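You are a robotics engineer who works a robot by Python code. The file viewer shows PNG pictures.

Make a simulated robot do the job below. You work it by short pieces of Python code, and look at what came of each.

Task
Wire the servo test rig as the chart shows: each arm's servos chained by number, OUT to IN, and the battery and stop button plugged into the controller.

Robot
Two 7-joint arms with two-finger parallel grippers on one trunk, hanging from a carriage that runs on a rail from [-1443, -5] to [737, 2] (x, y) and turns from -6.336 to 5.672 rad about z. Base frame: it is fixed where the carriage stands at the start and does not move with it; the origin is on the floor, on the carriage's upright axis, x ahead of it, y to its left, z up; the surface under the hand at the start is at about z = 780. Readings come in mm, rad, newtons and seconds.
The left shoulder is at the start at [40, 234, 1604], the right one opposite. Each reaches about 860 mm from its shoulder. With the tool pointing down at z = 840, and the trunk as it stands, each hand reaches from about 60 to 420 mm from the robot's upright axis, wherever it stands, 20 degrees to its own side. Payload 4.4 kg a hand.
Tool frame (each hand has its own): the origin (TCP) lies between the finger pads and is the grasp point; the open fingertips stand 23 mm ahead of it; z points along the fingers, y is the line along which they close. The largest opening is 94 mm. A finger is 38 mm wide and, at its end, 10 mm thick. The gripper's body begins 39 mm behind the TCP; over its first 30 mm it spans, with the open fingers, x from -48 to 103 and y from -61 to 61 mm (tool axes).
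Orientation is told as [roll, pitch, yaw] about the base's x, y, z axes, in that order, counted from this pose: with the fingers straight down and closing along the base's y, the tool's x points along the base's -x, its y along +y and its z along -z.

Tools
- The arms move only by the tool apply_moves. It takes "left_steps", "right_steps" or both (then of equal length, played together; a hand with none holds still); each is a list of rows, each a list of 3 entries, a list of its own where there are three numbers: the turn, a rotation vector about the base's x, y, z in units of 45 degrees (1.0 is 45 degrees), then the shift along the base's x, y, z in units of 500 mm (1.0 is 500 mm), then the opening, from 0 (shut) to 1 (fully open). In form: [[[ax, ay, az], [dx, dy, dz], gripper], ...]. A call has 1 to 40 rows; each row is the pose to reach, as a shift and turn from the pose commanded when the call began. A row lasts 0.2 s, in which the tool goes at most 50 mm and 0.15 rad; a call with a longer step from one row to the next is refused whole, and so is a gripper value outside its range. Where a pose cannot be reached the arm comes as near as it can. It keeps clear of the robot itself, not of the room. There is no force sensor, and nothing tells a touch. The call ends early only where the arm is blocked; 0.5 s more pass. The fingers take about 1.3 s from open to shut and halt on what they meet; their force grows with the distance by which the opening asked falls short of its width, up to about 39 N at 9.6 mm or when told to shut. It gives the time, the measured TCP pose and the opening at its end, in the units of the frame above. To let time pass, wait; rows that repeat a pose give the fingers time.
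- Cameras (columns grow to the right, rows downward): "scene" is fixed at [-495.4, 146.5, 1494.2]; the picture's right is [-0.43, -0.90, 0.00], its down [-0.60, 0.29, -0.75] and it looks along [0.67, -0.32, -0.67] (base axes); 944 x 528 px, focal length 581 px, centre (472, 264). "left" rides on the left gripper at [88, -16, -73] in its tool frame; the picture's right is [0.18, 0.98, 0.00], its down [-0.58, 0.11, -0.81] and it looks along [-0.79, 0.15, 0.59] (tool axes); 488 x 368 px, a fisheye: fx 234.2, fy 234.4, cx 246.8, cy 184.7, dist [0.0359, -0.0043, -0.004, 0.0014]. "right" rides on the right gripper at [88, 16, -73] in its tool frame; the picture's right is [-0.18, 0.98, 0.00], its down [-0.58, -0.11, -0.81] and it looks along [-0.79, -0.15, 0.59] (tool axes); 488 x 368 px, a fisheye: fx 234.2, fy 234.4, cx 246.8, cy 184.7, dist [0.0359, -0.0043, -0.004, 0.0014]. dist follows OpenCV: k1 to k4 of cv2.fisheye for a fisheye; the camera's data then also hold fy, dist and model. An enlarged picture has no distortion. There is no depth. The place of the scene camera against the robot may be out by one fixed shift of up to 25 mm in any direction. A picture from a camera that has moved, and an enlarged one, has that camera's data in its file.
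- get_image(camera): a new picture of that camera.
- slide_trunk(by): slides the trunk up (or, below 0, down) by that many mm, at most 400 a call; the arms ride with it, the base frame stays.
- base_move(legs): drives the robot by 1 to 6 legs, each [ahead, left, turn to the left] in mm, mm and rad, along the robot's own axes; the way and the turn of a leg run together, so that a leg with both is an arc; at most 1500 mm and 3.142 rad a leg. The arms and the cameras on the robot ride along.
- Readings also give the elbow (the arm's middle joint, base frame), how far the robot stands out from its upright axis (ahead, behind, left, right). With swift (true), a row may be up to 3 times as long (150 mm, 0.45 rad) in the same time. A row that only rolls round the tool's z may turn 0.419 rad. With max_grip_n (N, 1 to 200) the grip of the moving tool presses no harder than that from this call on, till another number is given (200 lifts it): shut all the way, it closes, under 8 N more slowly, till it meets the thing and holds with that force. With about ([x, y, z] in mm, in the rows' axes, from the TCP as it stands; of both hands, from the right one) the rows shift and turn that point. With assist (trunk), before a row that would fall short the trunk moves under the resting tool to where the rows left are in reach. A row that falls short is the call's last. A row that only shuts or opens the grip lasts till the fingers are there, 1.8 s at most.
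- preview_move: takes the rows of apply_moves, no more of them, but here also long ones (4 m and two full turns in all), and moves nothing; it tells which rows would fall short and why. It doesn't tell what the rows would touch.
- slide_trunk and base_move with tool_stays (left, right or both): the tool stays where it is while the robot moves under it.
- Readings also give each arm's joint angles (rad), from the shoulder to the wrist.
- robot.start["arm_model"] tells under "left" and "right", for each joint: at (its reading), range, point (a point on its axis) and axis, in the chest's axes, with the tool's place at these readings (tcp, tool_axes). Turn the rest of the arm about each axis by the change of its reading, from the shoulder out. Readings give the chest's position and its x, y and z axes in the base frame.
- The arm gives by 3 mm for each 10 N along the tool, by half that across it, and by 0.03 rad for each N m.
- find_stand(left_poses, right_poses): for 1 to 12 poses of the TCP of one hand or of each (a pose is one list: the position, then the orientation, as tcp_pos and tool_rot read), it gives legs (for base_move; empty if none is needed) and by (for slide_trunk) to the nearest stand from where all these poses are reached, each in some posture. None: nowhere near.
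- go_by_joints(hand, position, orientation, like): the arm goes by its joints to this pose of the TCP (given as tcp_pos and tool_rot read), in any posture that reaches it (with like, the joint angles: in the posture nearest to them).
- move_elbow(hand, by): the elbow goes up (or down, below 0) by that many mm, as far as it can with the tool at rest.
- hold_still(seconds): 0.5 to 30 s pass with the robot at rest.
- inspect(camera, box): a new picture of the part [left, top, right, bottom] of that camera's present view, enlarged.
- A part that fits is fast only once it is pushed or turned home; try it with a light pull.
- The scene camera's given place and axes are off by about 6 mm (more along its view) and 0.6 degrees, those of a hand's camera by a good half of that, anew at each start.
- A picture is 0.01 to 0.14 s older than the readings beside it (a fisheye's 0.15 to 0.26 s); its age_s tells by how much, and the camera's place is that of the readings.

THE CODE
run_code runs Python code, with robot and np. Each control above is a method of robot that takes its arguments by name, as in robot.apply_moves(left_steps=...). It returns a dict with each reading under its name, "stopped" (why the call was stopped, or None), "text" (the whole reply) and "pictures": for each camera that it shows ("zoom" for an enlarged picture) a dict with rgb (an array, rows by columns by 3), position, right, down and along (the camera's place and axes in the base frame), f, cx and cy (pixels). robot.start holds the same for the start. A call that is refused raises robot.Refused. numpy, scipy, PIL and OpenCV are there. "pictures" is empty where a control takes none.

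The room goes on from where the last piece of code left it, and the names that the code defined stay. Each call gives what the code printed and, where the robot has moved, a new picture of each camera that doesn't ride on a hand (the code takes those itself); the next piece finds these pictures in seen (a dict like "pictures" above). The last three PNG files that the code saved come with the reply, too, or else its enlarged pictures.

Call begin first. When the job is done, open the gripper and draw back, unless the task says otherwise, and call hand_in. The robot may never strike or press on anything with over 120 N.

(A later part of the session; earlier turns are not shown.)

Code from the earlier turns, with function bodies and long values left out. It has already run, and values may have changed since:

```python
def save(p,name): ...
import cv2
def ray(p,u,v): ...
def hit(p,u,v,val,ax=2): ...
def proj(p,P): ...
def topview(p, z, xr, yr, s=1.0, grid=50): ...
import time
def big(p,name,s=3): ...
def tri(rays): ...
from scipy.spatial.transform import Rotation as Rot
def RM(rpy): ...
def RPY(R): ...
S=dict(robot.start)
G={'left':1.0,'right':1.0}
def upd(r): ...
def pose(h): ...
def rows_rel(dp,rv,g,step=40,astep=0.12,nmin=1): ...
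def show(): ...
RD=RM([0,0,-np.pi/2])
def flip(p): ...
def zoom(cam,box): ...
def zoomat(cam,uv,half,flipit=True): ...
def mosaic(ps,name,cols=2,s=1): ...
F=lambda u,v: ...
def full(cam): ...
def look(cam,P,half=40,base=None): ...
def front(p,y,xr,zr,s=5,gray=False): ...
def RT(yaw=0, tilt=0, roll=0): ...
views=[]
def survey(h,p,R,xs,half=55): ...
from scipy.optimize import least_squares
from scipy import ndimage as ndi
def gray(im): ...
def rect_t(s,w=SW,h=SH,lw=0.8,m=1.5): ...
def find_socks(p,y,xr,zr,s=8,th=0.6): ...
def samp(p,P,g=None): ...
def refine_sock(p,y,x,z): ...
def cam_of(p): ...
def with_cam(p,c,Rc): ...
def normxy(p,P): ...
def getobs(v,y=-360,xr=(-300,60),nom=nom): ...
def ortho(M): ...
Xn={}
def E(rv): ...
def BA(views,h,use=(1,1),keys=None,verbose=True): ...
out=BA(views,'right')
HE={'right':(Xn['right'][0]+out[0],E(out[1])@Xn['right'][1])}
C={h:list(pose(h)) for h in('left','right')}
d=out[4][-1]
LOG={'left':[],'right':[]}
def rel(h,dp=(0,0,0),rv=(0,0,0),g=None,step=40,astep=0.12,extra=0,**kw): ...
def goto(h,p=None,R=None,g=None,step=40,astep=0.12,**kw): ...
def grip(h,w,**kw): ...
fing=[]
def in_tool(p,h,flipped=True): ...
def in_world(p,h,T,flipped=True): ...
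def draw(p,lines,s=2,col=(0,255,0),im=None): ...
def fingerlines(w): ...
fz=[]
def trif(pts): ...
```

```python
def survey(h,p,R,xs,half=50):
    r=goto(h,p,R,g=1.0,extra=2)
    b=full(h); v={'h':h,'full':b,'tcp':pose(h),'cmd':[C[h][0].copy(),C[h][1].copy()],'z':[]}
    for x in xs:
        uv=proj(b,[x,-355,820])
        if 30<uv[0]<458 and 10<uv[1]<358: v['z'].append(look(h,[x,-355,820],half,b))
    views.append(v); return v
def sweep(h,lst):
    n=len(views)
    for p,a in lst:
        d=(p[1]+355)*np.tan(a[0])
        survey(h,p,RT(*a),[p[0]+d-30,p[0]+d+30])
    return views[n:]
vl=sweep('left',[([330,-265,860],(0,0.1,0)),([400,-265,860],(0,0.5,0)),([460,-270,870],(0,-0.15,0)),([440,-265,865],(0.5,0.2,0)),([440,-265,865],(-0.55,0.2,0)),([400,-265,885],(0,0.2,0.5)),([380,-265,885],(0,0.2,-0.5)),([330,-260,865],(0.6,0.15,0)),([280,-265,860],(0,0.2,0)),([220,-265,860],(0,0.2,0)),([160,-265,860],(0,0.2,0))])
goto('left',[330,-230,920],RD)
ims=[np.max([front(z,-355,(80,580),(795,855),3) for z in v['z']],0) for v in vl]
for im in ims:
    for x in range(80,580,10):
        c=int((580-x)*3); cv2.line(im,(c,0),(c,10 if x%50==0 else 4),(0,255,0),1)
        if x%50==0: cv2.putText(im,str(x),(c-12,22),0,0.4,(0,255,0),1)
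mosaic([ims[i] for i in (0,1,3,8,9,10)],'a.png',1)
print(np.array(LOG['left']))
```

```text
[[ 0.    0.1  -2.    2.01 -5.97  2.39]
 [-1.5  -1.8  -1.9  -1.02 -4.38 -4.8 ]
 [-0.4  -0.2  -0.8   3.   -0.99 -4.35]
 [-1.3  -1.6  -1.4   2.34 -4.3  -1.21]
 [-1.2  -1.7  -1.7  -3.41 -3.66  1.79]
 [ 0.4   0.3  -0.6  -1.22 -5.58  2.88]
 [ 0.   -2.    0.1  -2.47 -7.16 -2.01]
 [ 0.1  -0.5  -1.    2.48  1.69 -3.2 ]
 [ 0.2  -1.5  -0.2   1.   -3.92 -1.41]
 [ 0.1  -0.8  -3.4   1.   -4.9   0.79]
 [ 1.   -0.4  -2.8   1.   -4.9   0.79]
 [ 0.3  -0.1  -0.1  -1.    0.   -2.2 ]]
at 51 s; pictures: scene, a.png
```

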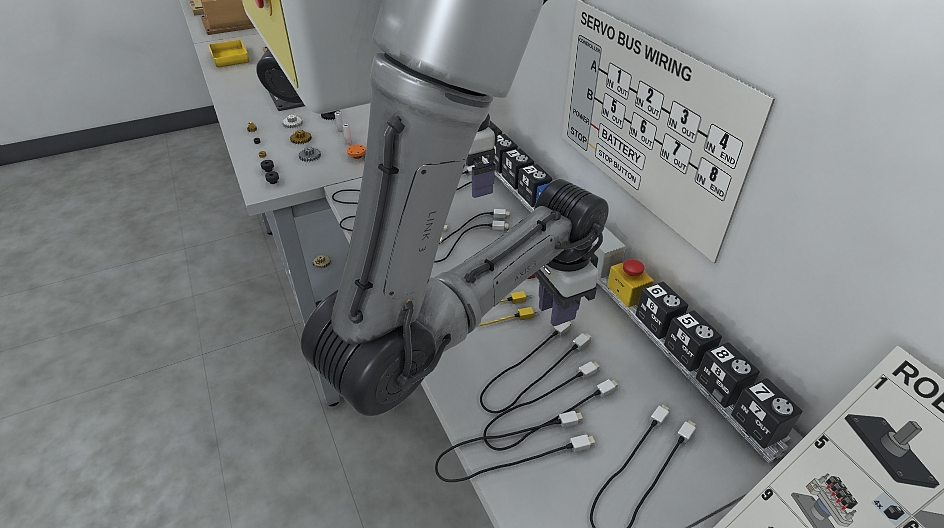

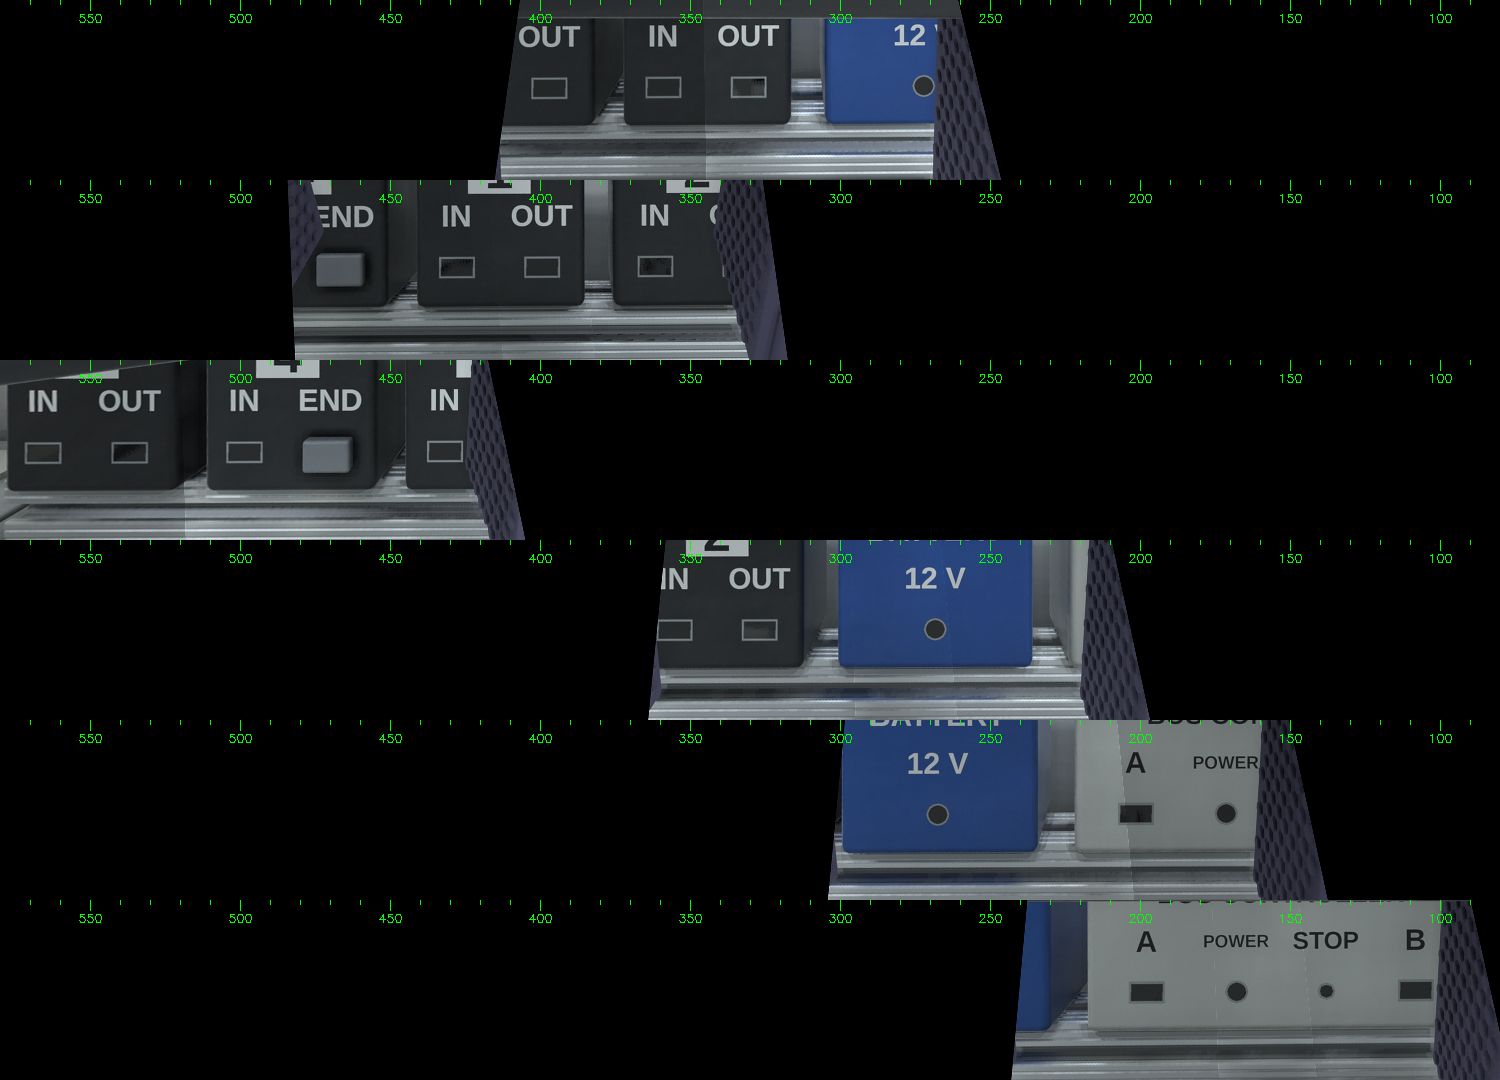

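```python
goto('right',[0,-240,880],RD,g=1.0)
vr=sweep('right',[([150,-265,860],(0,0.2,0)),([90,-265,860],(0,0.2,0)),([20,-265,860],(0,0.2,0)),([-50,-265,860],(0,0.5,0)),([-110,-270,870],(0,-0.15,0)),([-110,-260,865],(-0.6,0.2,0)),([-170,-260,865],(0.6,0.2,0)),([-130,-265,885],(0,0.2,0.5)),([-100,-265,885],(0,0.2,-0.5)),([-200,-265,860],(-0.2,0.2,0))])
goto('right',[-60,-230,900],RD)
nom={'3i':570,'3o':540,'4i':500,'1i':430,'1o':400,'2i':360,'2o':330,'bat':269,'A':200,'PW':170,'ST':140,'B':110,'stop':35,'6i':-30,'6o':-60,'5i':-100,'5o':-130,'8i':-171,'7i':-241,'7o':-271}
KIND={k:'rect' for k in nom}; KIND.update(bat='pw',PW='pw',ST='st',stop='st')
DIM={'rect':(11.2,6.05),'pw':(6.7,6.7),'st':(4.6,4.6)}
def contour(kind,n=12):
    w,h=DIM[kind]
    if kind=='rect':
        a=np.linspace(-.38,.38,n); b=np.linspace(-.3,.3,n//2); o=np.ones
        P=np.r_[np.c_[a*w,o(n)*h/2],np.c_[a*w,-o(n)*h/2],np.c_[o(n//2)*w/2,b*h],np.c_[-o(n//2)*w/2,b*h]]
        N=np.r_[np.c_[0*a,o(n)],np.c_[0*a,-o(n)],np.c_[o(n//2),0*b],np.c_[-o(n//2),0*b]]
    else:
        t=np.arange(3*n)*2*np.pi/(3*n); N=np.c_[np.cos(t),np.sin(t)]; P=N*w/2
    return P,N
def det_sock(p,kind,x,y,z,rad=9,g=None,minfrac=0.8):
    if g is None: g=gray(p['rgb'])
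    P,N=contour(kind); s=6
    xs=np.arange(-(rad+9),rad+9,1/s); X,Z=np.meshgrid(x+xs,z+xs); W=np.stack([X,np.full_like(X,y),Z],-1)
    uv=proj(p,W)-.5; im=ndi.map_coordinates(g,[uv[...,1],uv[...,0]],order=1,mode='constant',cval=np.nan)
    im=np.log(im+10); n=int(2*rad*s); acc=[]
    for q,nn in zip(P,N):
        a=np.round((q+nn*0.35+9)*s).astype(int); b=np.round((q-nn*0.45+9)*s).astype(int)
        acc.append(np.nan_to_num(np.clip(im[a[1]:a[1]+n,a[0]:a[0]+n]-im[b[1]:b[1]+n,b[0]:b[0]+n],-0.3,0.4)))
    m=np.mean(acc,0); r,c=np.unravel_index(np.argmax(m),m.shape); sc_=m[r,c]/0.4
    x1,z1=x-rad+c/s,z-rad+r/s
    if sc_<minfrac*0.8: return None
    t=np.arange(-0.9,0.91,0.04); dw=dh=0
    for it in range(2):
        Q=P[:,None,:]+N[:,None,:]*t[None,:,None]+[x1,z1]
        pr=samp(p,np.stack([Q[...,0],np.full(Q.shape[:2],y),Q[...,1]],-1),g)
        gr=ndi.gaussian_filter1d(pr,3,axis=1,order=1,mode='nearest'); w=np.clip(gr-0.6*gr.max(1,keepdims=True),0,None)
        e=(w*t).sum(1)/(w.sum(1)+1e-9); ok=gr.max(1)>0.3*np.median(gr.max(1))
        A=np.c_[N,N[:,0]**2/2,N[:,1]**2/2]
        sol=least_squares(lambda a:np.r_[(A@a-e)[ok],a[2:]*0.05],np.zeros(4),loss='soft_l1',f_scale=0.05).x
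        x1+=sol[0]; z1+=sol[1]
    return x1,z1,DIM[kind][0]+sol[2],DIM[kind][1]+sol[3],sc_
def getobs(v,y,z0,verbose=False):
    obs=[]
    for z in v['z']:
        g=gray(z['rgb'])
        for k,x in nom.items():
            uv=proj(z,[x,y,z0])
            if not(0<uv[0]<488 and 0<uv[1]<488): continue
            d=det_sock(z,KIND[k],x,y,z0,g=g,minfrac=1.0)
            if d is None: continue
            x,zz,w,h,s_=d
            if verbose: print(k,np.round(d,2),end='; ')
            obs.append((k,-normxy(z,np.array([[x,y,zz],[x+w/2,y,zz],[x-w/2,y,zz],[x,y,zz+h/2],[x,y,zz-h/2]]))))
    if verbose: print()
    return obs
for v in views: v['obs']=getobs(v,-359 if v['h']=='right' else -363,819 if v['h']=='right' else 821,True)
```

```text
6o [-60.28 816.4   11.27   6.11   1.  ]; 5i [-100.47  816.72   11.2     6.07    1.  ]; 6i [-30.09 816.18  11.31   6.11   1.  ]; 
5i [-100.36  819.89   11.28    6.11    1.  ]; 5o [-130.5   820.11   11.24    6.09    1.  ]; 6o [-60.01 819.63  11.31   6.11   1.  ]; 
8i [-172.52  819.01   11.34    6.2     1.  ]; 5i [-101.58  818.73   11.37    6.19    1.  ]; 5o [-132.03  818.87   11.35    6.19    1.  ]; 
8i [-169.99  821.21   11.3     6.09    1.  ]; 7i [-240.11  821.84   10.91    6.03    0.91]; 5o [-129.43  820.93   11.37    6.1     1.  ]; 8i [-169.94  821.28   11.31    6.1     1.  ]; 
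5i [-98.63 817.31  11.42   6.17   1.  ]; 5o [-129.19  817.84   11.38    6.16    1.  ]; 6i [-26.77 816.05  11.52   6.19   1.  ]; 6o [-57.65 816.58  11.48   6.18   1.  ]; 
5i [-102.95  819.2    11.32    6.14    1.  ]; 5o [-133.38  819.35   11.3     6.14    1.  ]; 8i [-173.94  819.53   11.22    6.11    1.  ]; 6i [-31.88 818.84  11.37   6.16   1.  ]; 6o [-62.36 818.98  11.36   6.16   1.  ]; 
6o [-62.35 818.54  11.33   6.16   1.  ]; 5i [-102.79  818.91   11.27    6.13    1.  ]; 5o [-133.06  819.17   11.25    6.13    1.  ]; 6i [-31.9  818.28  11.34   6.15   1.  ]; 
6o [-60.99 818.62  11.28   6.09   1.  ]; 5i [-101.22  819.15   11.22    6.06    1.  ]; stop [ 32.11 817.42   4.65   4.44   1.  ]; 6i [-30.74 818.24  11.32   6.1    1.  ]; 
2o [331.19 821.64  11.04   5.96   1.  ]; bat [270.25 822.08   6.44   6.34   1.  ]; 1o [400.51 821.27  11.12   5.99   1.  ]; 2i [360.81 821.58  11.07   5.97   1.  ]; 2o [331.18 821.7   11.06   5.96   1.  ]; 
1o [399.87 823.7   11.02   5.95   1.  ]; 2i [360.61 823.96  10.97   5.93   1.  ]; 1i [429.43 823.58  11.03   5.96   1.  ]; 1o [399.9  823.73  11.02   5.95   1.  ]; 
1i [432.16 819.97  10.99   5.93   1.  ]; 1o [402.76 820.07  10.95   5.92   1.  ]; 4i [501.24 819.52  11.08   5.95   1.  ]; 
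4i [504.23 819.77  11.2    6.02   1.  ]; 1i [434.22 820.07  11.15   6.01   1.  ]; 3i [574.48 819.48  11.17   6.03   1.  ]; 3o [544.28 819.59  11.18   6.     1.  ]; 4i [504.16 819.74  11.19   6.01   1.  ]; 
1o [399.22 821.1   10.94   5.93   1.  ]; 2i [360.29 821.33  10.87   5.92   1.  ]; 2o [331.06 821.42  10.83   5.9    1.  ]; 1i [428.58 820.99  10.96   5.94   1.  ]; 1o [399.23 821.07  10.93   5.93   1.  ]; 
1o [399.85 819.4   10.99   5.94   1.  ]; 2i [360.64 819.67  10.97   5.94   1.  ]; 2o [331.26 819.76  10.94   5.92   1.  ]; 1i [429.28 819.3   11.01   5.95   1.  ]; 1o [399.8  819.39  10.99   5.94   1.  ]; 
2i [361.28 822.04  10.97   5.9    1.  ]; 1i [430.08 821.67  11.02   5.93   1.  ]; 1o [400.59 821.79  11.01   5.93   1.  ]; 2i [361.29 822.08  11.     5.91   0.89]; 
1i [432.93 819.    11.13   6.     1.  ]; 1o [403.02 819.14  11.15   5.99   1.  ]; 2i [363.07 819.48  11.13   5.98   1.  ]; 2o [333.32 819.62  11.12   5.99   1.  ]; 4i [503.51 818.47  11.09   5.99   1.  ]; 1i [433.01 819.01  11.14   6.     1.  ]; 1o [403.09 819.15  11.16   6.     1.  ]; 
bat [268.46 821.57   6.45   6.34   1.  ]; 2i [358.99 821.23  11.05   5.96   1.  ]; 2o [329.43 821.28  11.05   5.97   1.  ]; bat [268.42 821.53   6.45   6.35   1.  ]; 
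A [201.21 820.02  10.99   5.94   1.  ]; PW [169.81 820.11   6.44   6.33   1.  ]; bat [270.02 819.74   6.49   6.35   1.  ]; 
PW [168.67 820.74   6.4    6.28   1.  ]; ST [137.51 820.98   4.45   4.28   1.  ]; B [106.49 821.25  10.85   5.87   1.  ]; A [199.95 820.51  10.97   5.9    1.  ]; PW [168.69 820.76   6.41   6.29   1.  ]; 
ST [133.48 818.62   4.61   4.45   1.  ]; B [101.21 818.89  11.27   6.1    1.  ]; A [198.31 818.17  11.36   6.14   1.  ]; PW [165.84 818.41   6.61   6.5    1.  ]; 
stop [ 28.74 820.     4.59   4.43   1.  ]; ST [131.74 819.28   4.64   4.45   1.  ]; 
stop [ 30.86 818.41   4.62   4.44   1.  ]; 6i [-31.62 818.98  11.26   6.1    1.  ]; stop [ 30.89 818.45   4.62   4.44   1.  ]; 
6o [-59.05 820.98  11.29   6.12   1.  ]; 5i [-99.37 821.29  11.26   6.1    1.  ]; 5o [-129.54  821.51   11.19    6.09    1.  ]; 6i [-28.81 820.66  11.33   6.1    1.  ]; 6o [-59.1  820.89  11.28   6.1    1.  ]; 
5i [-100.73  818.41   11.29    6.13    1.  ]; 5o [-130.93  818.77   11.25    6.12    1.  ]; 8i [-171.06  819.24   11.2     6.09    1.  ]; 6o [-60.17 818.04  11.34   6.14   1.  ]; 5i [-100.62  818.54   11.3     6.13    1.  ]; 
8i [-170.84  819.87   11.11    6.06    1.  ]; 7i [-240.27  820.39   10.9     5.99    1.  ]; 7o [-269.89  820.6    10.8     5.98    1.  ]; 5o [-130.87  819.7    11.17    6.07    1.  ]; 8i [-170.77  819.98   11.11    6.06    1.  ]; 
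5i [-100.81  817.29   11.28    6.08    1.  ]; 5o [-131.08  817.58   11.28    6.08    1.  ]; 8i [-171.38  817.96   11.27    6.07    1.  ]; 6i [-29.88 816.67  11.26   6.07   1.  ]; 6o [-60.28 816.95  11.28   6.06   1.  ]; 5i [-100.75  817.34   11.3     6.08    1.  ]; 
5o [-132.54  816.77   11.29    6.12    1.  ]; 8i [-172.87  817.07   11.26    6.11    1.  ]; 5i [-102.37  816.49   11.3     6.1     1.  ]; 5o [-132.63  816.72   11.27    6.1     1.  ]; 
5i [-98.19 819.92  11.3    6.1    1.  ]; 5o [-128.45  820.26   11.26    6.08    1.  ]; 6i [-27.28 819.09  11.36   6.11   1.  ]; 6o [-57.72 819.42  11.34   6.1    1.  ]; 5i [-98.18 819.88  11.3    6.08   1.  ]; 
7i [-241.17  819.13   11.24    6.1     1.  ]; 7o [-271.29  819.33   11.17    6.06    1.  ]; 8i [-170.58  818.68   11.33    6.14    1.  ];
at 71 s; pictures: scene, 169_zoom.png, 172_zoom.png, 173_zoom.png
```

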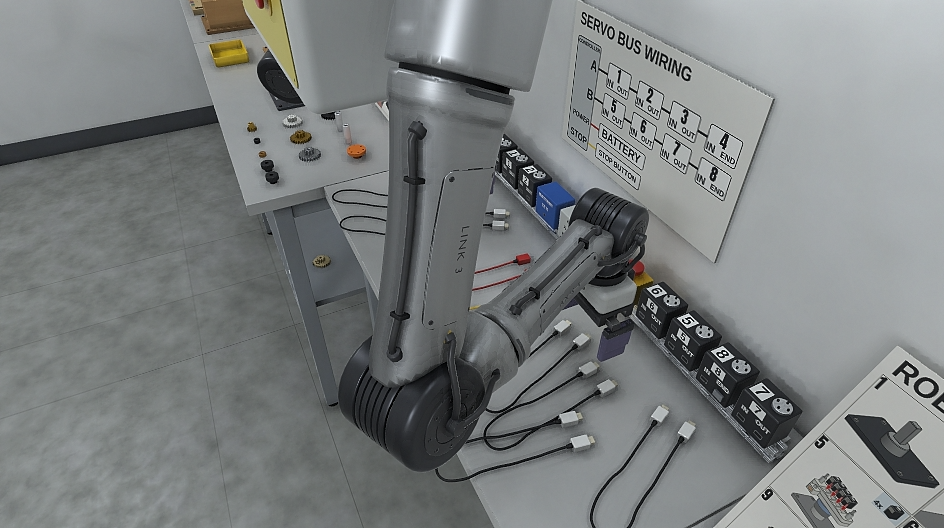

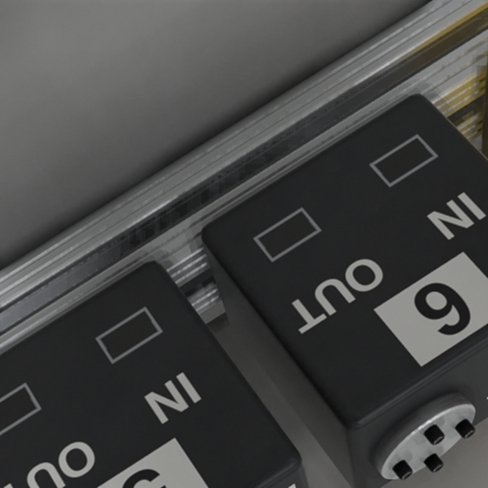

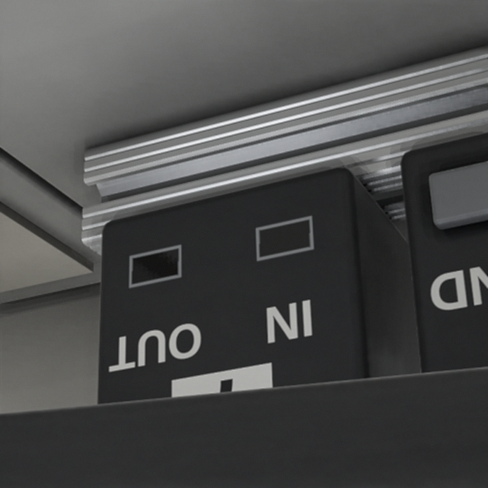

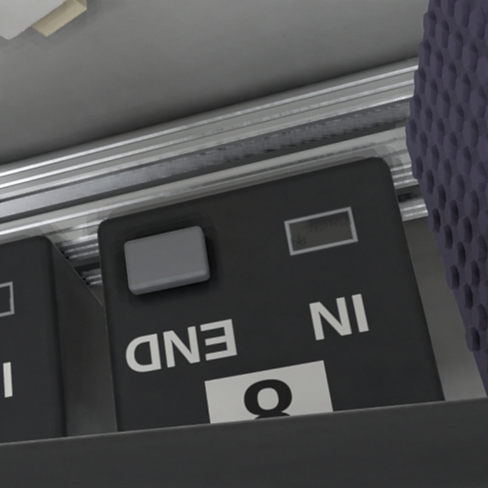

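```python
from scipy.sparse import lil_matrix
for h in('left','right'):
    rs=[(v['tcp'][1].T@(v['full']['position']-v['tcp'][0]),v['tcp'][1].T@cam_of(v['full'])[1]) for v in views if v['h']==h]
    Xn[h]=(np.mean([r[0] for r in rs],0),ortho(np.mean([r[1] for r in rs],0))); print(h,Xn[h][0],np.std([r[0] for r in rs],0))
keys=list(nom)
def BA2(views,fprior=0.01):
    nk=len(keys)
    def unpack(x):
        return {'left':x[0:13],'right':x[13:26]},x[26:35],x[35:35+nk],x[35+nk:].reshape(-1,6)
    def f(x):
        H,rig,xs,D=unpack(x); y0,z0,yaw=rig[:3]; dm={'rect':rig[3:5],'pw':rig[5:7],'st':rig[7:9]}; res=[]
        for h in H: res+=[H[h][:3]/3,H[h][3:6]/0.005,H[h][6:7]/fprior,H[h][7:10]/2,H[h][10:13]/0.005]
        for v,d in zip(views,D):
            h=v['h']; dt,dr,fs=H[h][:3],H[h][3:6],H[h][6]
            p0,Rt0=v['tcp']; p=p0+d[:3]; Rt=E(d[3:])@Rt0
            c=p+Rt@(Xn[h][0]+dt); Rc=Rt@E(dr)@Xn[h][1]
            res+= [d[:3]/0.8,d[3:]/0.002]
            cg,Rg=cam_of(v['full']); res+=[(cg-(p+Rt@Xn[h][0]))/0.8,Rot.from_matrix(Rg@(Rt@Xn[h][1]).T).as_rotvec()/0.002]
            if 'cmd' in v: res+=[(v['cmd'][0]+H[h][7:10]-p)/0.8]
            for k,o in v['obs']:
                w,hh=dm[KIND[k]]
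                xx=xs[keys.index(k)]+np.array([0,w/2,-w/2,0,0]); P=np.stack([xx,y0+yaw*xx,z0+np.array([0,0,0,hh/2,-hh/2])],-1)
                q=(P-c)@Rc; res.append((((1+fs)*q[:,:2]/q[:,2:]-o)/0.0004).ravel())
        return np.concatenate(res)
    x0=np.r_[np.zeros(26),-360,819,0,11.2,6,6.6,6.5,4.6,4.4,[nom[k] for k in keys],np.zeros(6*len(views))]
    s=least_squares(f,x0,x_scale='jac',loss='soft_l1',f_scale=2,max_nfev=15); sd=np.sqrt(np.diag(np.linalg.pinv(s.jac.T@s.jac)))
    H,rig,xs,D=unpack(s.x); sH,srig,sxs,_=unpack(sd)
    print('cost',s.cost,len(s.fun))
    for h in H: print(h,'dt',H[h][:3],sH[h][:3],'dr',H[h][3:6]*1000,sH[h][3:6]*1000,'f',H[h][6]*100,sH[h][6]*100,'cmdbias',H[h][7:10])
    print('rig',rig,rig[2]*1000,srig,srig[2]*1000); print({k:round(float(x),2) for k,x in zip(keys,xs)})
    return H,rig,dict(zip(keys,xs)),D
t0=time.time(); o2=BA2(views); print(time.time()-t0)
for v,d in zip(views,o2[3]):
    if 'cmd' in v:
        p=v['tcp'][0]+d[:3]; Rt=E(d[3:])@v['tcp'][1]; print(v['h'],'true-cmd',p-v['cmd'][0],1000*Rot.from_matrix(Rt@v['cmd'][1].T).as_rotvec(),'read-true',-d[:3],-1000*d[3:])
```

```text
left [ 86.72 -15.62 -72.74] [0.95 1.02 1.11]
right [ 88.57  15.23 -73.62] [0.82 1.1  1.08]
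cost 6771.302663638384 1657
left dt [ 0.22 -0.03  0.87] [1.29 0.91 1.02] dr [0.07 3.74 0.18] [1.62 2.12 2.11] f -0.36650672330116646 0.635504523672595 cmdbias [-0.12 -0.12 -0.7 ]
right dt [-0.06  0.05 -0.02] [0.99 0.74 0.8 ] dr [-0.4  -0.11 -0.19] [1.27 1.79 1.71] f 0.08083089176566961 0.48511376476137763 cmdbias [0.09 0.44 0.17]
rig [-359.95  818.99    0.     11.19    6.01    6.53    6.44    4.6     4.41] 0.019172211970774306 [0.42 0.5  0.   0.03 0.02 0.07 0.07 0.07 0.07] 1.2215742447515345
{'3i': 569.77, '3o': 539.96, '4i': 500.14, '1i': 430.0, '1o': 400.01, '2i': 360.17, '2o': 331.22, 'bat': 269.02, 'A': 199.99, 'PW': 168.9, 'ST': 137.76, 'B': 104.55, 'stop': 32.33, '6i': -29.98, '6o': -60.04, '5i': -100.17, '5o': -130.22, '8i': -170.95, '7i': -241.03, '7o': -270.98}
10.982460737228394
left true-cmd [-0.06  0.07 -2.28] [ 2.33 -6.29  1.77] read-true [0.06 0.03 0.28] [-0.33  0.32  0.62]
left true-cmd [-1.32 -0.68 -3.94] [ 0.72 -6.98 -3.22] read-true [-0.18 -1.12  2.04] [-1.72  2.6  -1.59]
left true-cmd [-0.72 -0.01 -1.07] [ 3.2   0.09 -5.93] read-true [ 0.32 -0.19  0.27] [-0.21 -1.08  1.57]
left true-cmd [-1.49 -1.68 -1.95] [ 2.35 -4.46 -1.88] read-true [0.19 0.08 0.55] [-0.    0.16  0.67]
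left true-cmd [-1.03 -1.65 -2.73] [-0.46 -4.92  2.34] read-true [-0.17 -0.05  1.03] [-2.95  1.26 -0.56]
left true-cmd [ 0.26  0.7  -0.71] [-0.23 -4.41  1.35] read-true [ 0.14 -0.4   0.11] [-0.99 -1.17  1.53]
left true-cmd [-1.87  0.14 -1.59] [-0.37 -6.5  -3.1 ] read-true [ 1.87 -2.14  1.69] [-2.11 -0.66  1.08]
left true-cmd [-1.41 -1.08 -2.07] [ 2.98  2.73 -6.6 ] read-true [1.51 0.58 1.07] [-0.5  -1.04  3.39]
left true-cmd [ 0.32  1.25 -2.7 ] [ 4.6  -6.   -0.44] read-true [-0.12 -2.75  2.5 ] [-3.6   2.08 -0.98]
left true-cmd [ 0.14 -0.71 -3.5 ] [ 0.52 -5.72  1.2 ] read-true [-0.04 -0.09  0.1 ] [ 0.48  0.82 -0.41]
left true-cmd [ 1.62  0.4  -4.32] [ 3.02 -6.51  1.95] read-true [-0.62 -0.8   1.52] [-2.02  1.61 -1.17]
right true-cmd [ 2.74  1.57 -0.87] [ 1.82 -7.72  9.61] read-true [-2.64  0.43 -0.13] [  1.2    3.81 -11.02]
right true-cmd [1.73 1.79 1.12] [ 2.82 -6.29 -0.12] read-true [-1.73  0.01 -0.02] [ 0.18  2.37 -1.29]
right true-cmd [1.91 2.65 1.97] [ 4.6  -5.24 -0.55] read-true [-0.41 -0.35  0.43] [-1.61  1.31 -0.87]
right true-cmd [-1.06  2.15  1.38] [ 3.91 -6.35 -1.42] read-true [-0.04 -0.05  0.12] [-0.91  1.95 -0.39]
right true-cmd [0.32 0.43 0.27] [-0.8  -2.09 -9.57] read-true [ 0.38  0.57 -0.77] [ 2.77 -2.87  3.61]
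right true-cmd [-0.94  1.65 -0.49] [ 3.15 -2.67 -2.09] read-true [-0.06  0.05 -0.01] [ 0.15  0.4  -0.12]
right true-cmd [-0.36  1.07  0.81] [ 2.28 -2.78 -5.7 ] read-true [-0.24  0.03 -0.11] [ 0.76  3.65 -0.3 ]
right true-cmd [ 1.29 -0.57  1.46] [-3.17 -7.88  1.06] read-true [-0.99  0.97 -0.56] [ 1.95  2.3  -3.17]
right true-cmd [-0.77  0.71 -0.56] [ 2.22 -0.37 -4.45] read-true [-0.03  0.79 -0.24] [2.05 0.45 0.04]
right true-cmd [0.36 1.55 0.91] [-2.35 -6.28 -0.4 ] read-true [ 0.24 -0.05 -0.01] [ 0.   -0.24  1.59]
at 71 s; pictures: none, as the robot has not moved
```

```python
import inspect as _i
_ls=least_squares
def least_squares(f,x0,**k):
    if k.get('max_nfev')==15: k=dict(x_scale='jac',method='lm')
    return _ls(f,x0,**k)
t0=time.time(); o2=BA2(views); print(time.time()-t0)
least_squares=_ls
for v,d in zip(views,o2[3]):
    if 'cmd' in v:
        p=v['tcp'][0]+d[:3]; Rt=E(d[3:])@v['tcp'][1]; print(v['h'],'true-cmd',p-v['cmd'][0],1000*Rot.from_matrix(Rt@v['cmd'][1].T).as_rotvec(),'read-true',-d[:3],-1000*d[3:])
```

```text
cost 217.18761887499946 1657
left dt [ 7.89 -1.44 -3.11] [0.78 0.61 0.65] dr [ 0.24 -0.16  6.7 ] [0.99 1.52 1.36] f -0.1465198722468912 0.37674423760597225 cmdbias [-0.33 -0.84 -1.37]
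right dt [-0.55  0.87 -0.48] [0.67 0.49 0.56] dr [-1.87 -5.8   8.16] [0.79 1.28 1.15] f 0.372376676574553 0.30309366452517994 cmdbias [-0.01  1.52  0.28]
rig [-358.61  821.06    0.     11.18    6.03    6.56    6.44    4.57    4.38] 1.993335159664664 [0.35 0.39 0.   0.02 0.02 0.04 0.05 0.05 0.05] 0.8999452927302606
{'3i': 568.53, '3o': 538.5, '4i': 498.56, '1i': 428.51, '1o': 398.54, '2i': 358.55, '2o': 328.57, 'bat': 266.66, 'A': 196.86, 'PW': 164.88, 'ST': 132.91, 'B': 100.95, 'stop': 30.89, '6i': -30.95, '6o': -60.89, '5i': -100.88, '5o': -130.9, '8i': -170.96, '7i': -240.89, '7o': -270.89}
7.77799916267395
left true-cmd [-0.35 -1.07 -1.78] [ 2.11 -5.31  1.4 ] read-true [ 0.35  1.17 -0.22] [-0.1  -0.66  0.99]
left true-cmd [-0.01 -1.87 -1.45] [-0.93 -5.06 -3.83] read-true [-1.49  0.07 -0.45] [-0.08  0.68 -0.98]
left true-cmd [-0.86 -0.36 -1.37] [ 3.09  0.66 -3.94] read-true [0.46 0.16 0.57] [-0.09 -1.65 -0.42]
left true-cmd [-0.83 -0.44 -0.52] [ 2.57 -5.22 -0.4 ] read-true [-0.47 -1.16 -0.88] [-0.23  0.92 -0.81]
left true-cmd [-0.43 -1.47 -0.94] [-3.65 -3.97  0.44] read-true [-0.77 -0.23 -0.76] [0.23 0.32 1.35]
left true-cmd [-0.57 -1.31 -0.88] [-1.8  -5.5   1.87] read-true [0.97 1.61 0.28] [ 0.58 -0.08  1.01]
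left true-cmd [-0.67 -1.59 -0.05] [-2.86 -6.16 -1.27] read-true [ 0.67 -0.41  0.15] [ 0.39 -1.   -0.74]
left true-cmd [ 0.16 -0.66 -1.79] [ 3.11  0.74 -3.24] read-true [-0.06  0.16  0.79] [-0.63  0.95  0.04]
left true-cmd [ 0.21  0.33 -1.69] [ 2.36 -4.24  0.9 ] read-true [-0.01 -1.83  1.49] [-1.36  0.32 -2.31]
left true-cmd [-0.14 -1.43 -1.98] [-0.43 -5.11 -0.16] read-true [ 0.24  0.63 -1.42] [1.43 0.21 0.95]
left true-cmd [-0.15  0.53 -2.85] [ 0.94 -4.36  0.09] read-true [ 1.15 -0.93  0.05] [ 0.06 -0.55  0.7 ]
right true-cmd [ 0.66  0.8  -1.49] [ 2.28 -3.55 -1.84] read-true [-0.56  1.2   0.49] [ 0.72 -0.38  0.43]
right true-cmd [-0.06  1.91  0.69] [ 2.56 -4.63 -2.18] read-true [ 0.06 -0.11  0.41] [0.44 0.7  0.76]
right true-cmd [1.11 2.14 0.72] [ 2.64 -4.45 -2.09] read-true [0.39 0.16 1.68] [0.36 0.52 0.68]
right true-cmd [-1.61  2.34  1.18] [ 5.04 -4.86 -2.67] read-true [ 0.51 -0.24  0.32] [-2.05  0.46  0.85]
right true-cmd [-0.48  1.11  0.17] [ 2.94 -5.55 -5.76] read-true [ 1.18 -0.11 -0.67] [-0.95  0.61 -0.2 ]
right true-cmd [-0.38  2.05 -0.45] [ 3.91 -2.87 -2.27] read-true [-0.62 -0.35 -0.05] [-0.61  0.61  0.07]
right true-cmd [0.25 1.63 0.63] [ 2.57  0.72 -4.56] read-true [-0.85 -0.53  0.07] [ 0.46  0.16 -1.44]
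right true-cmd [0.58 1.12 1.21] [-3.63 -6.66 -3.21] read-true [-0.28 -0.72 -0.31] [2.4  1.09 1.1 ]
right true-cmd [-0.2   1.09 -0.32] [ 3.36 -0.31 -5.58] read-true [-0.6   0.41 -0.48] [0.91 0.39 1.17]
right true-cmd [0.04 1.3  0.56] [-1.48 -5.9   1.5 ] read-true [0.56 0.2  0.34] [-0.87 -0.63 -0.32]
at 71 s; pictures: none, as the robot has not moved
```

```python
H_,rig,SX,D_=o2
HE={h:(Xn[h][0]+H_[h][:3],E(H_[h][3:6])@Xn[h][1]) for h in H_}; FS={h:1+H_[h][6] for h in H_}
for h in H_: C[h][0]=C[h][0]+H_[h][7:10]
print(HE)
DIM={'rect':(11.18,6.03),'pw':(6.56,6.44),'st':(4.57,4.38)}
Y0,Z0,YAW=rig[:3]
def sockP(k): return np.array([SX[k],Y0+YAW*SX[k],Z0])
def in_world(p,h,T,flipped=True):
    c,Rc=HE[h]
    if flipped: Rc=Rc@np.diag([-1,-1,1])
    q=with_cam(p,T[0]+T[1]@c,T[1]@Rc); q['f']=p.get('f0',p['f'])*FS[h]; q['f0']=p.get('f0',p['f'])
    if 'fy' in p: q['fy']=q['f']*234.4/234.2
    return q
ID=(np.zeros(3),np.eye(3))
def in_tool(p,h,flipped=True): return in_world(p,h,ID,flipped)
FISH={h:{k:v for k,v in full(h).items() if k!='rgb'} for h in HE}
def prior(h,p=None):
    p0,R0_=pose(h); ps=[p0]; Rs=[R0_]
    if p is not None:
        c,Rc=cam_of(p)
        if p.get('flipped',True): Rc=Rc@np.diag([-1,-1,1])
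        Rt=ortho(Rc)@Xn[h][1].T; Rs.append(Rt); ps.append(c-ortho(Rt+R0_)@Xn[h][0])
    return np.mean(ps,0),ortho(np.sum(Rs,0))
def lookat(h,pts,T=None,pad=6,minhalf=41):
    # zoom on world points (or tool points with T=ID)
    if T is None: T=pose(h)
    uv=proj(in_world(FISH[h],h,T,False),np.array(pts,float).reshape(-1,3)); lo,hi=uv.min(0),uv.max(0)
    half=max(minhalf,(hi-lo).max()/2+pad); c=(lo+hi)/2
    c=np.clip(c,half,[488-half,368-half]) if half<184 else c
    return zoomat(h,c,half)
fz=[]
for h in('left','right'):
    gw=grip(h,30); z=flip(zoom(h,[160,80,340,220])[0]); fz.append(draw(in_tool(z,h),fingerlines(gw),1.5))
mosaic(fz,'a.png')
```

```text
{'left': (array([ 94.61, -17.07, -75.85]), array([[ 0.18, -0.58, -0.79],
       [ 0.98,  0.11,  0.14],
       [ 0.  , -0.81,  0.59]])), 'right': (array([ 88.02,  16.09, -74.1 ]), array([[-0.19, -0.58, -0.79],
       [ 0.98, -0.12, -0.15],
       [-0.  , -0.81,  0.59]]))}
at 74 s; pictures: scene, a.png
```

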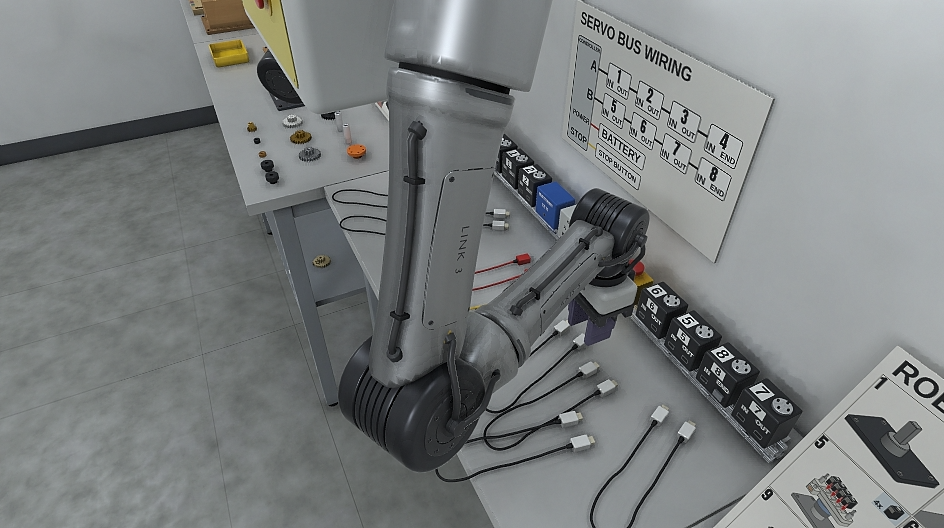

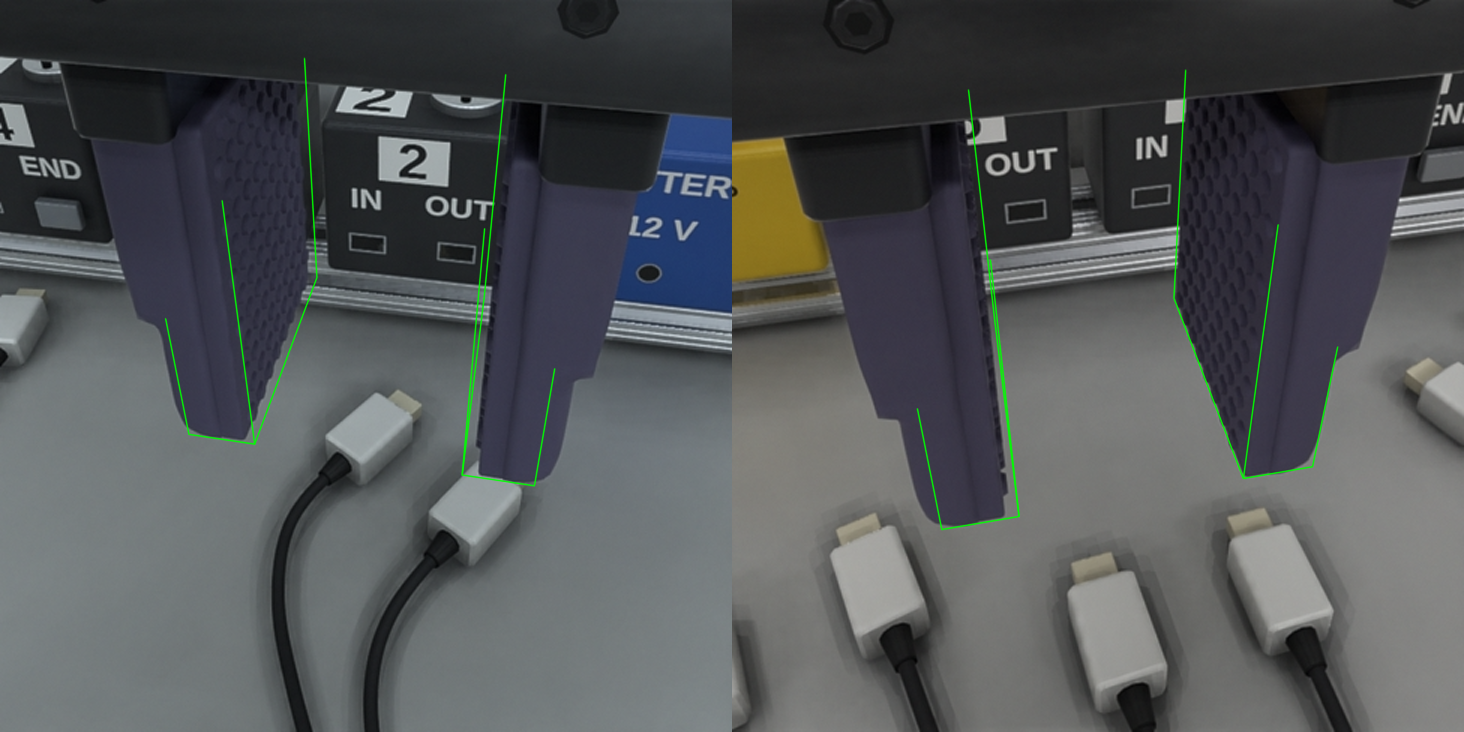

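```python
OCC=set()   # sockets that already hold a plug
def localize(h,pics,verbose=False,skip=(),rad=4,T0=None):
    T0=T0 or prior(h,pics[0]); obs=[]
    for z in pics:
        w=in_world(z,h,T0); g=gray(z['rgb'])
        for k in SX:
            if k in OCC or k in skip: continue
            P=sockP(k); uv=proj(w,P+np.array([[7,0,4],[-7,0,-4]]))
            if not((uv>0).all() and (uv<488).all()): continue
            d=det_sock(w,KIND[k],*P,rad=rad,g=g,minfrac=1.2)
            if d is None: continue
            x,zz,ww,hh,s_=d; dw,dh=DIM[KIND[k]]
            if abs(ww-dw)>0.5 or abs(hh-dh)>0.4: continue
            off=lambda a,b:np.array([[0,0,0],[a/2,0,0],[-a/2,0,0],[0,0,b/2],[0,0,-b/2]])
            obs.append((k,P+off(dw,dh),normxy(w,np.array([x,P[1],zz])+off(ww,hh))))
    def f(d):
        T=(T0[0]+d[:3],E(d[3:])@T0[1]); w=in_world(pics[0],h,T)
        return np.concatenate([d[:3]/0.6,d[3:]/0.0012]+[((normxy(w,P)-o)/0.0004).ravel() for k,P,o in obs])
    s=least_squares(f,np.zeros(6),x_scale=[1,1,1,.002,.002,.002]); d=s.x; sd=np.sqrt(np.diag(np.linalg.inv(s.jac.T@s.jac)))
    T=(T0[0]+d[:3],E(d[3:])@T0[1])
    if verbose: print('loc',[o[0] for o in obs],'T',T[0],'corr',d[:3],d[3:]*1000,'cost %.1f'%s.cost,'true-cmd',T[0]-C[h][0],1000*Rot.from_matrix(T[1]@C[h][1].T).as_rotvec())
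    return T
def sockpics(h,n=3):
    # pictures of the sockets that are seen best between the fingers
    p,R=pose(h); c=p+R@HE[h][0]; d=(p+R@np.array([0,0,10.]))-c; x=c[0]+d[0]*(Y0-c[1])/d[1]
    ks=sorted([k for k in SX if k not in OCC],key=lambda k:abs(SX[k]-x))[:n]
    return [lookat(h,[sockP(k) for k in ks],pad=14)]
PL=[]
for p,a in [([-15,-255,840],(0,0,0)),([-60,-265,840],(0.6,0,0)),([30,-265,840],(-0.5,0,0)),([-15,-285,860],(0,0.0,0))]:
    goto('right',p,RT(*a),g=1.0,extra=2)
    T=localize('right',sockpics('right'),True)
    z=lookat('right',[[-15,-262,790]],T); PL.append(in_world(z,'right',T))
mosaic(PL,'a.png',2,1.5)
```

```text
loc [] T [ -16.53 -256.76  839.69] corr [0. 0. 0.] [0. 0. 0.] cost 0.0 true-cmd [-1.53 -1.76 -0.31] [ 5.51 -1.31 -2.55]
loc [] T [ -59.57 -266.29  840.15] corr [0. 0. 0.] [0. 0. 0.] cost 0.0 true-cmd [ 0.43 -1.29  0.15] [ 1.91  0.62 -2.99]
loc [] T [  29.04 -266.86  839.8 ] corr [0. 0. 0.] [0. 0. 0.] cost 0.0 true-cmd [-0.96 -1.86 -0.2 ] [ 3.99 -7.25 -1.9 ]
loc ['stop', '6i', '6o'] T [ -16.92 -286.44  858.6 ] corr [-1.06 -0.11 -0.93] [0.33 1.62 0.87] cost 6.1 true-cmd [-1.92 -1.44 -1.4 ] [-2.3  -2.54 -0.24]
at 80 s; pictures: scene, a.png
```

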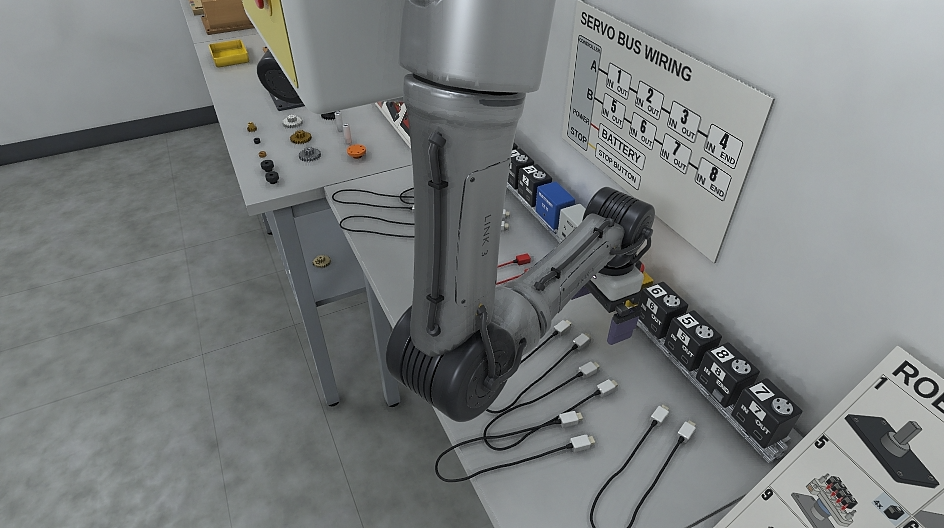

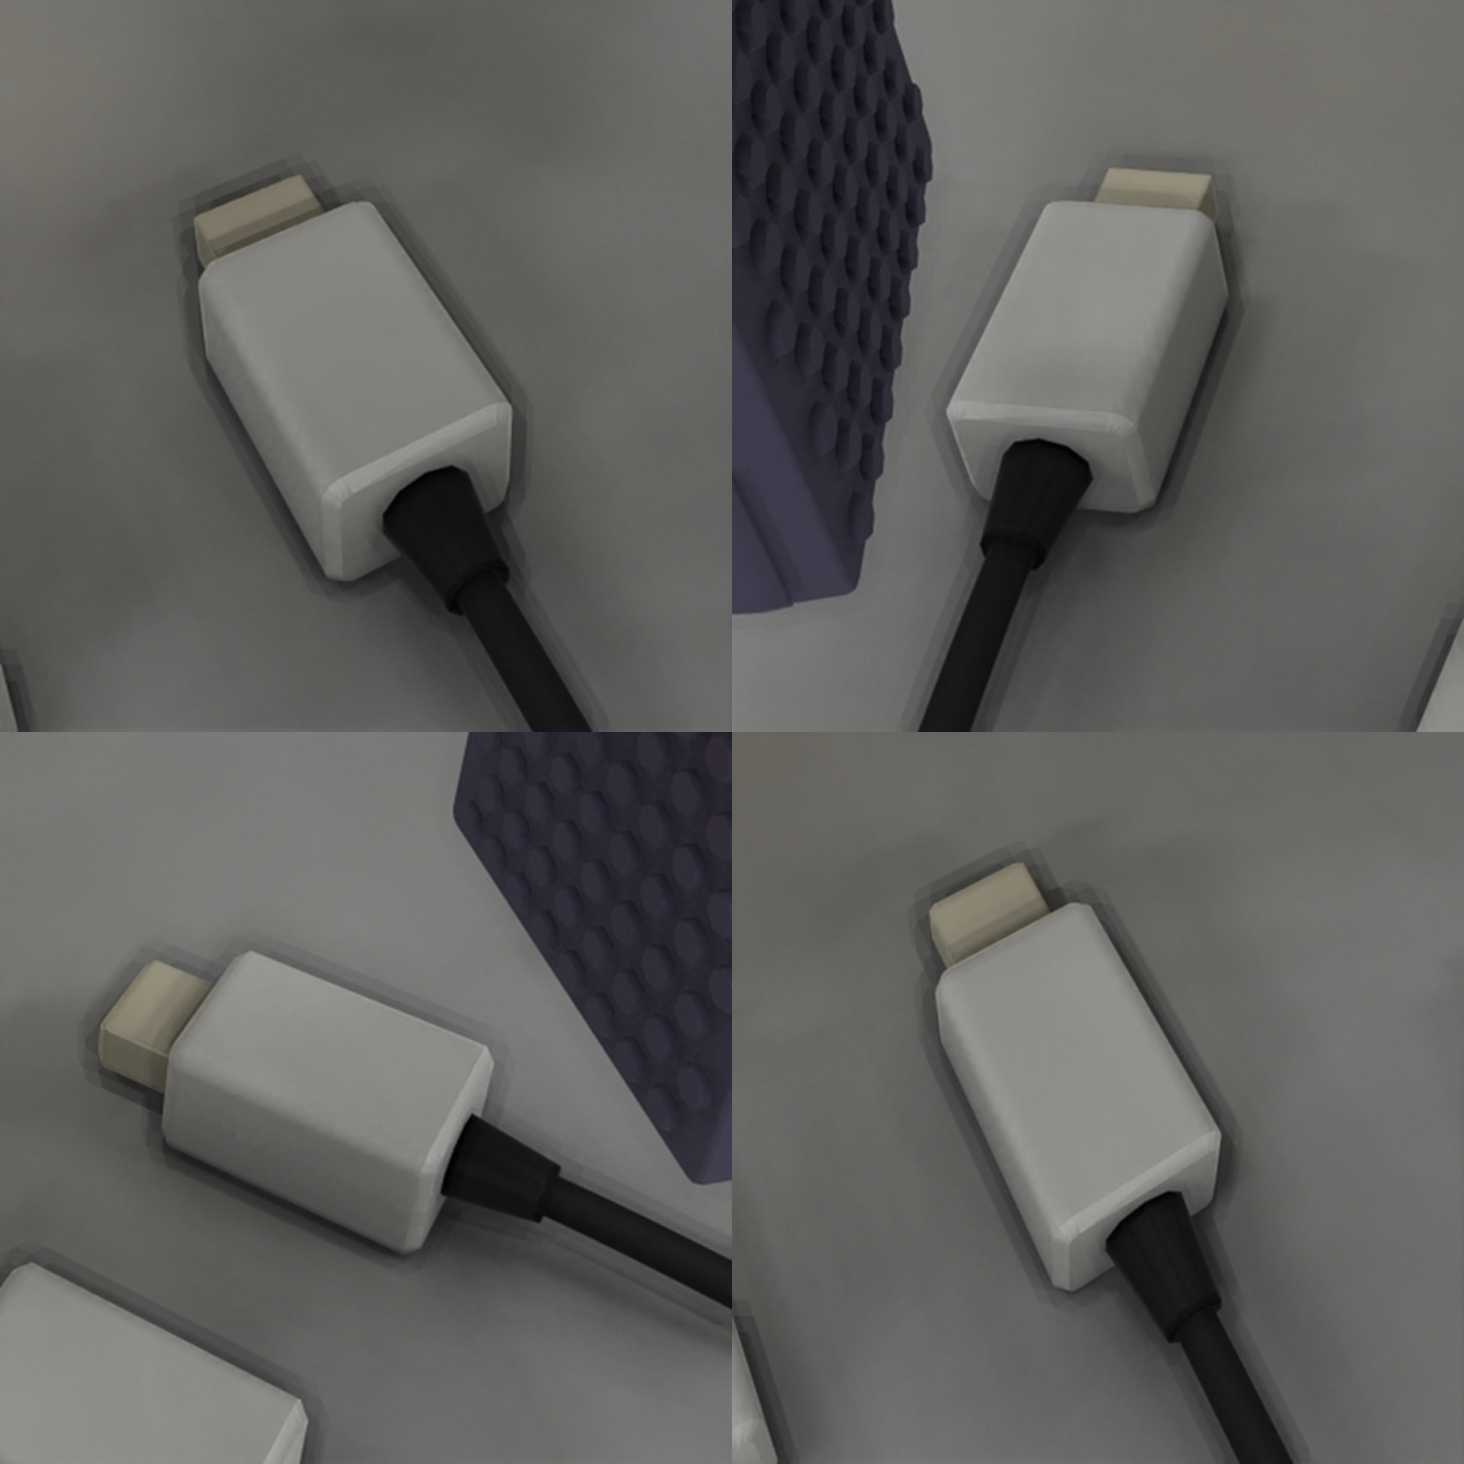

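```python
def tr(uvs): return tri([ray(PL[i],u/1.5,v/1.5) for i,(u,v) in uvs.items()])
a=tr({0:(194,216),1:(376,167),2:(101,293),3:(198,177)}); b=tr({0:(301,175),1:(481,174),2:(154,229),3:(289,130)}); print(a,b,np.linalg.norm(a[0]-b[0]))
print('rear top left',tr({0:(333,491),1:(222,408),2:(426,434),3:(329,499)}))
print('rear top right',tr({0:(503,407),1:(394,424),2:(486,320),3:(482,404)}))
print('rear bot left',tr({0:(340,580),1:(255,497),2:(412,520),3:(337,558)}))
print('front top left',tr({0:(206,272),1:(320,204),2:(174,323),3:(212,245)}))
```

```text
(array([  -2.34, -277.56,  791.07]), [0.7734467280415942, 0.34366328499959004, 1.0070860653390121, 0.33349253783169275]) (array([ -11.79, -280.58,  790.82]), [0.8654006104504133, 0.31309524178956555, 0.8026101076271238, 0.2650561955999311]) 9.929871609383124
rear top left (array([  -9.38, -248.02,  793.94]), [0.8402158611096066, 0.29369897110841076, 0.8516667347019979, 0.21620558919864727])
rear top right (array([ -22.96, -252.3 ,  793.97]), [0.7522338839392547, 0.17628247871714328, 0.9619297217346893, 0.24711830587489397])
rear bot left (array([  -9.82, -247.77,  782.77]), [0.7427393649212201, 0.19560711162437971, 0.8844476814865413, 0.2892416674612634])
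front top left (array([  -2.71, -269.4 ,  793.87]), [0.895437150406058, 0.40176236836374396, 0.8422193368545765, 0.269707010607685])
at 80 s; pictures: none, as the robot has not moved
```

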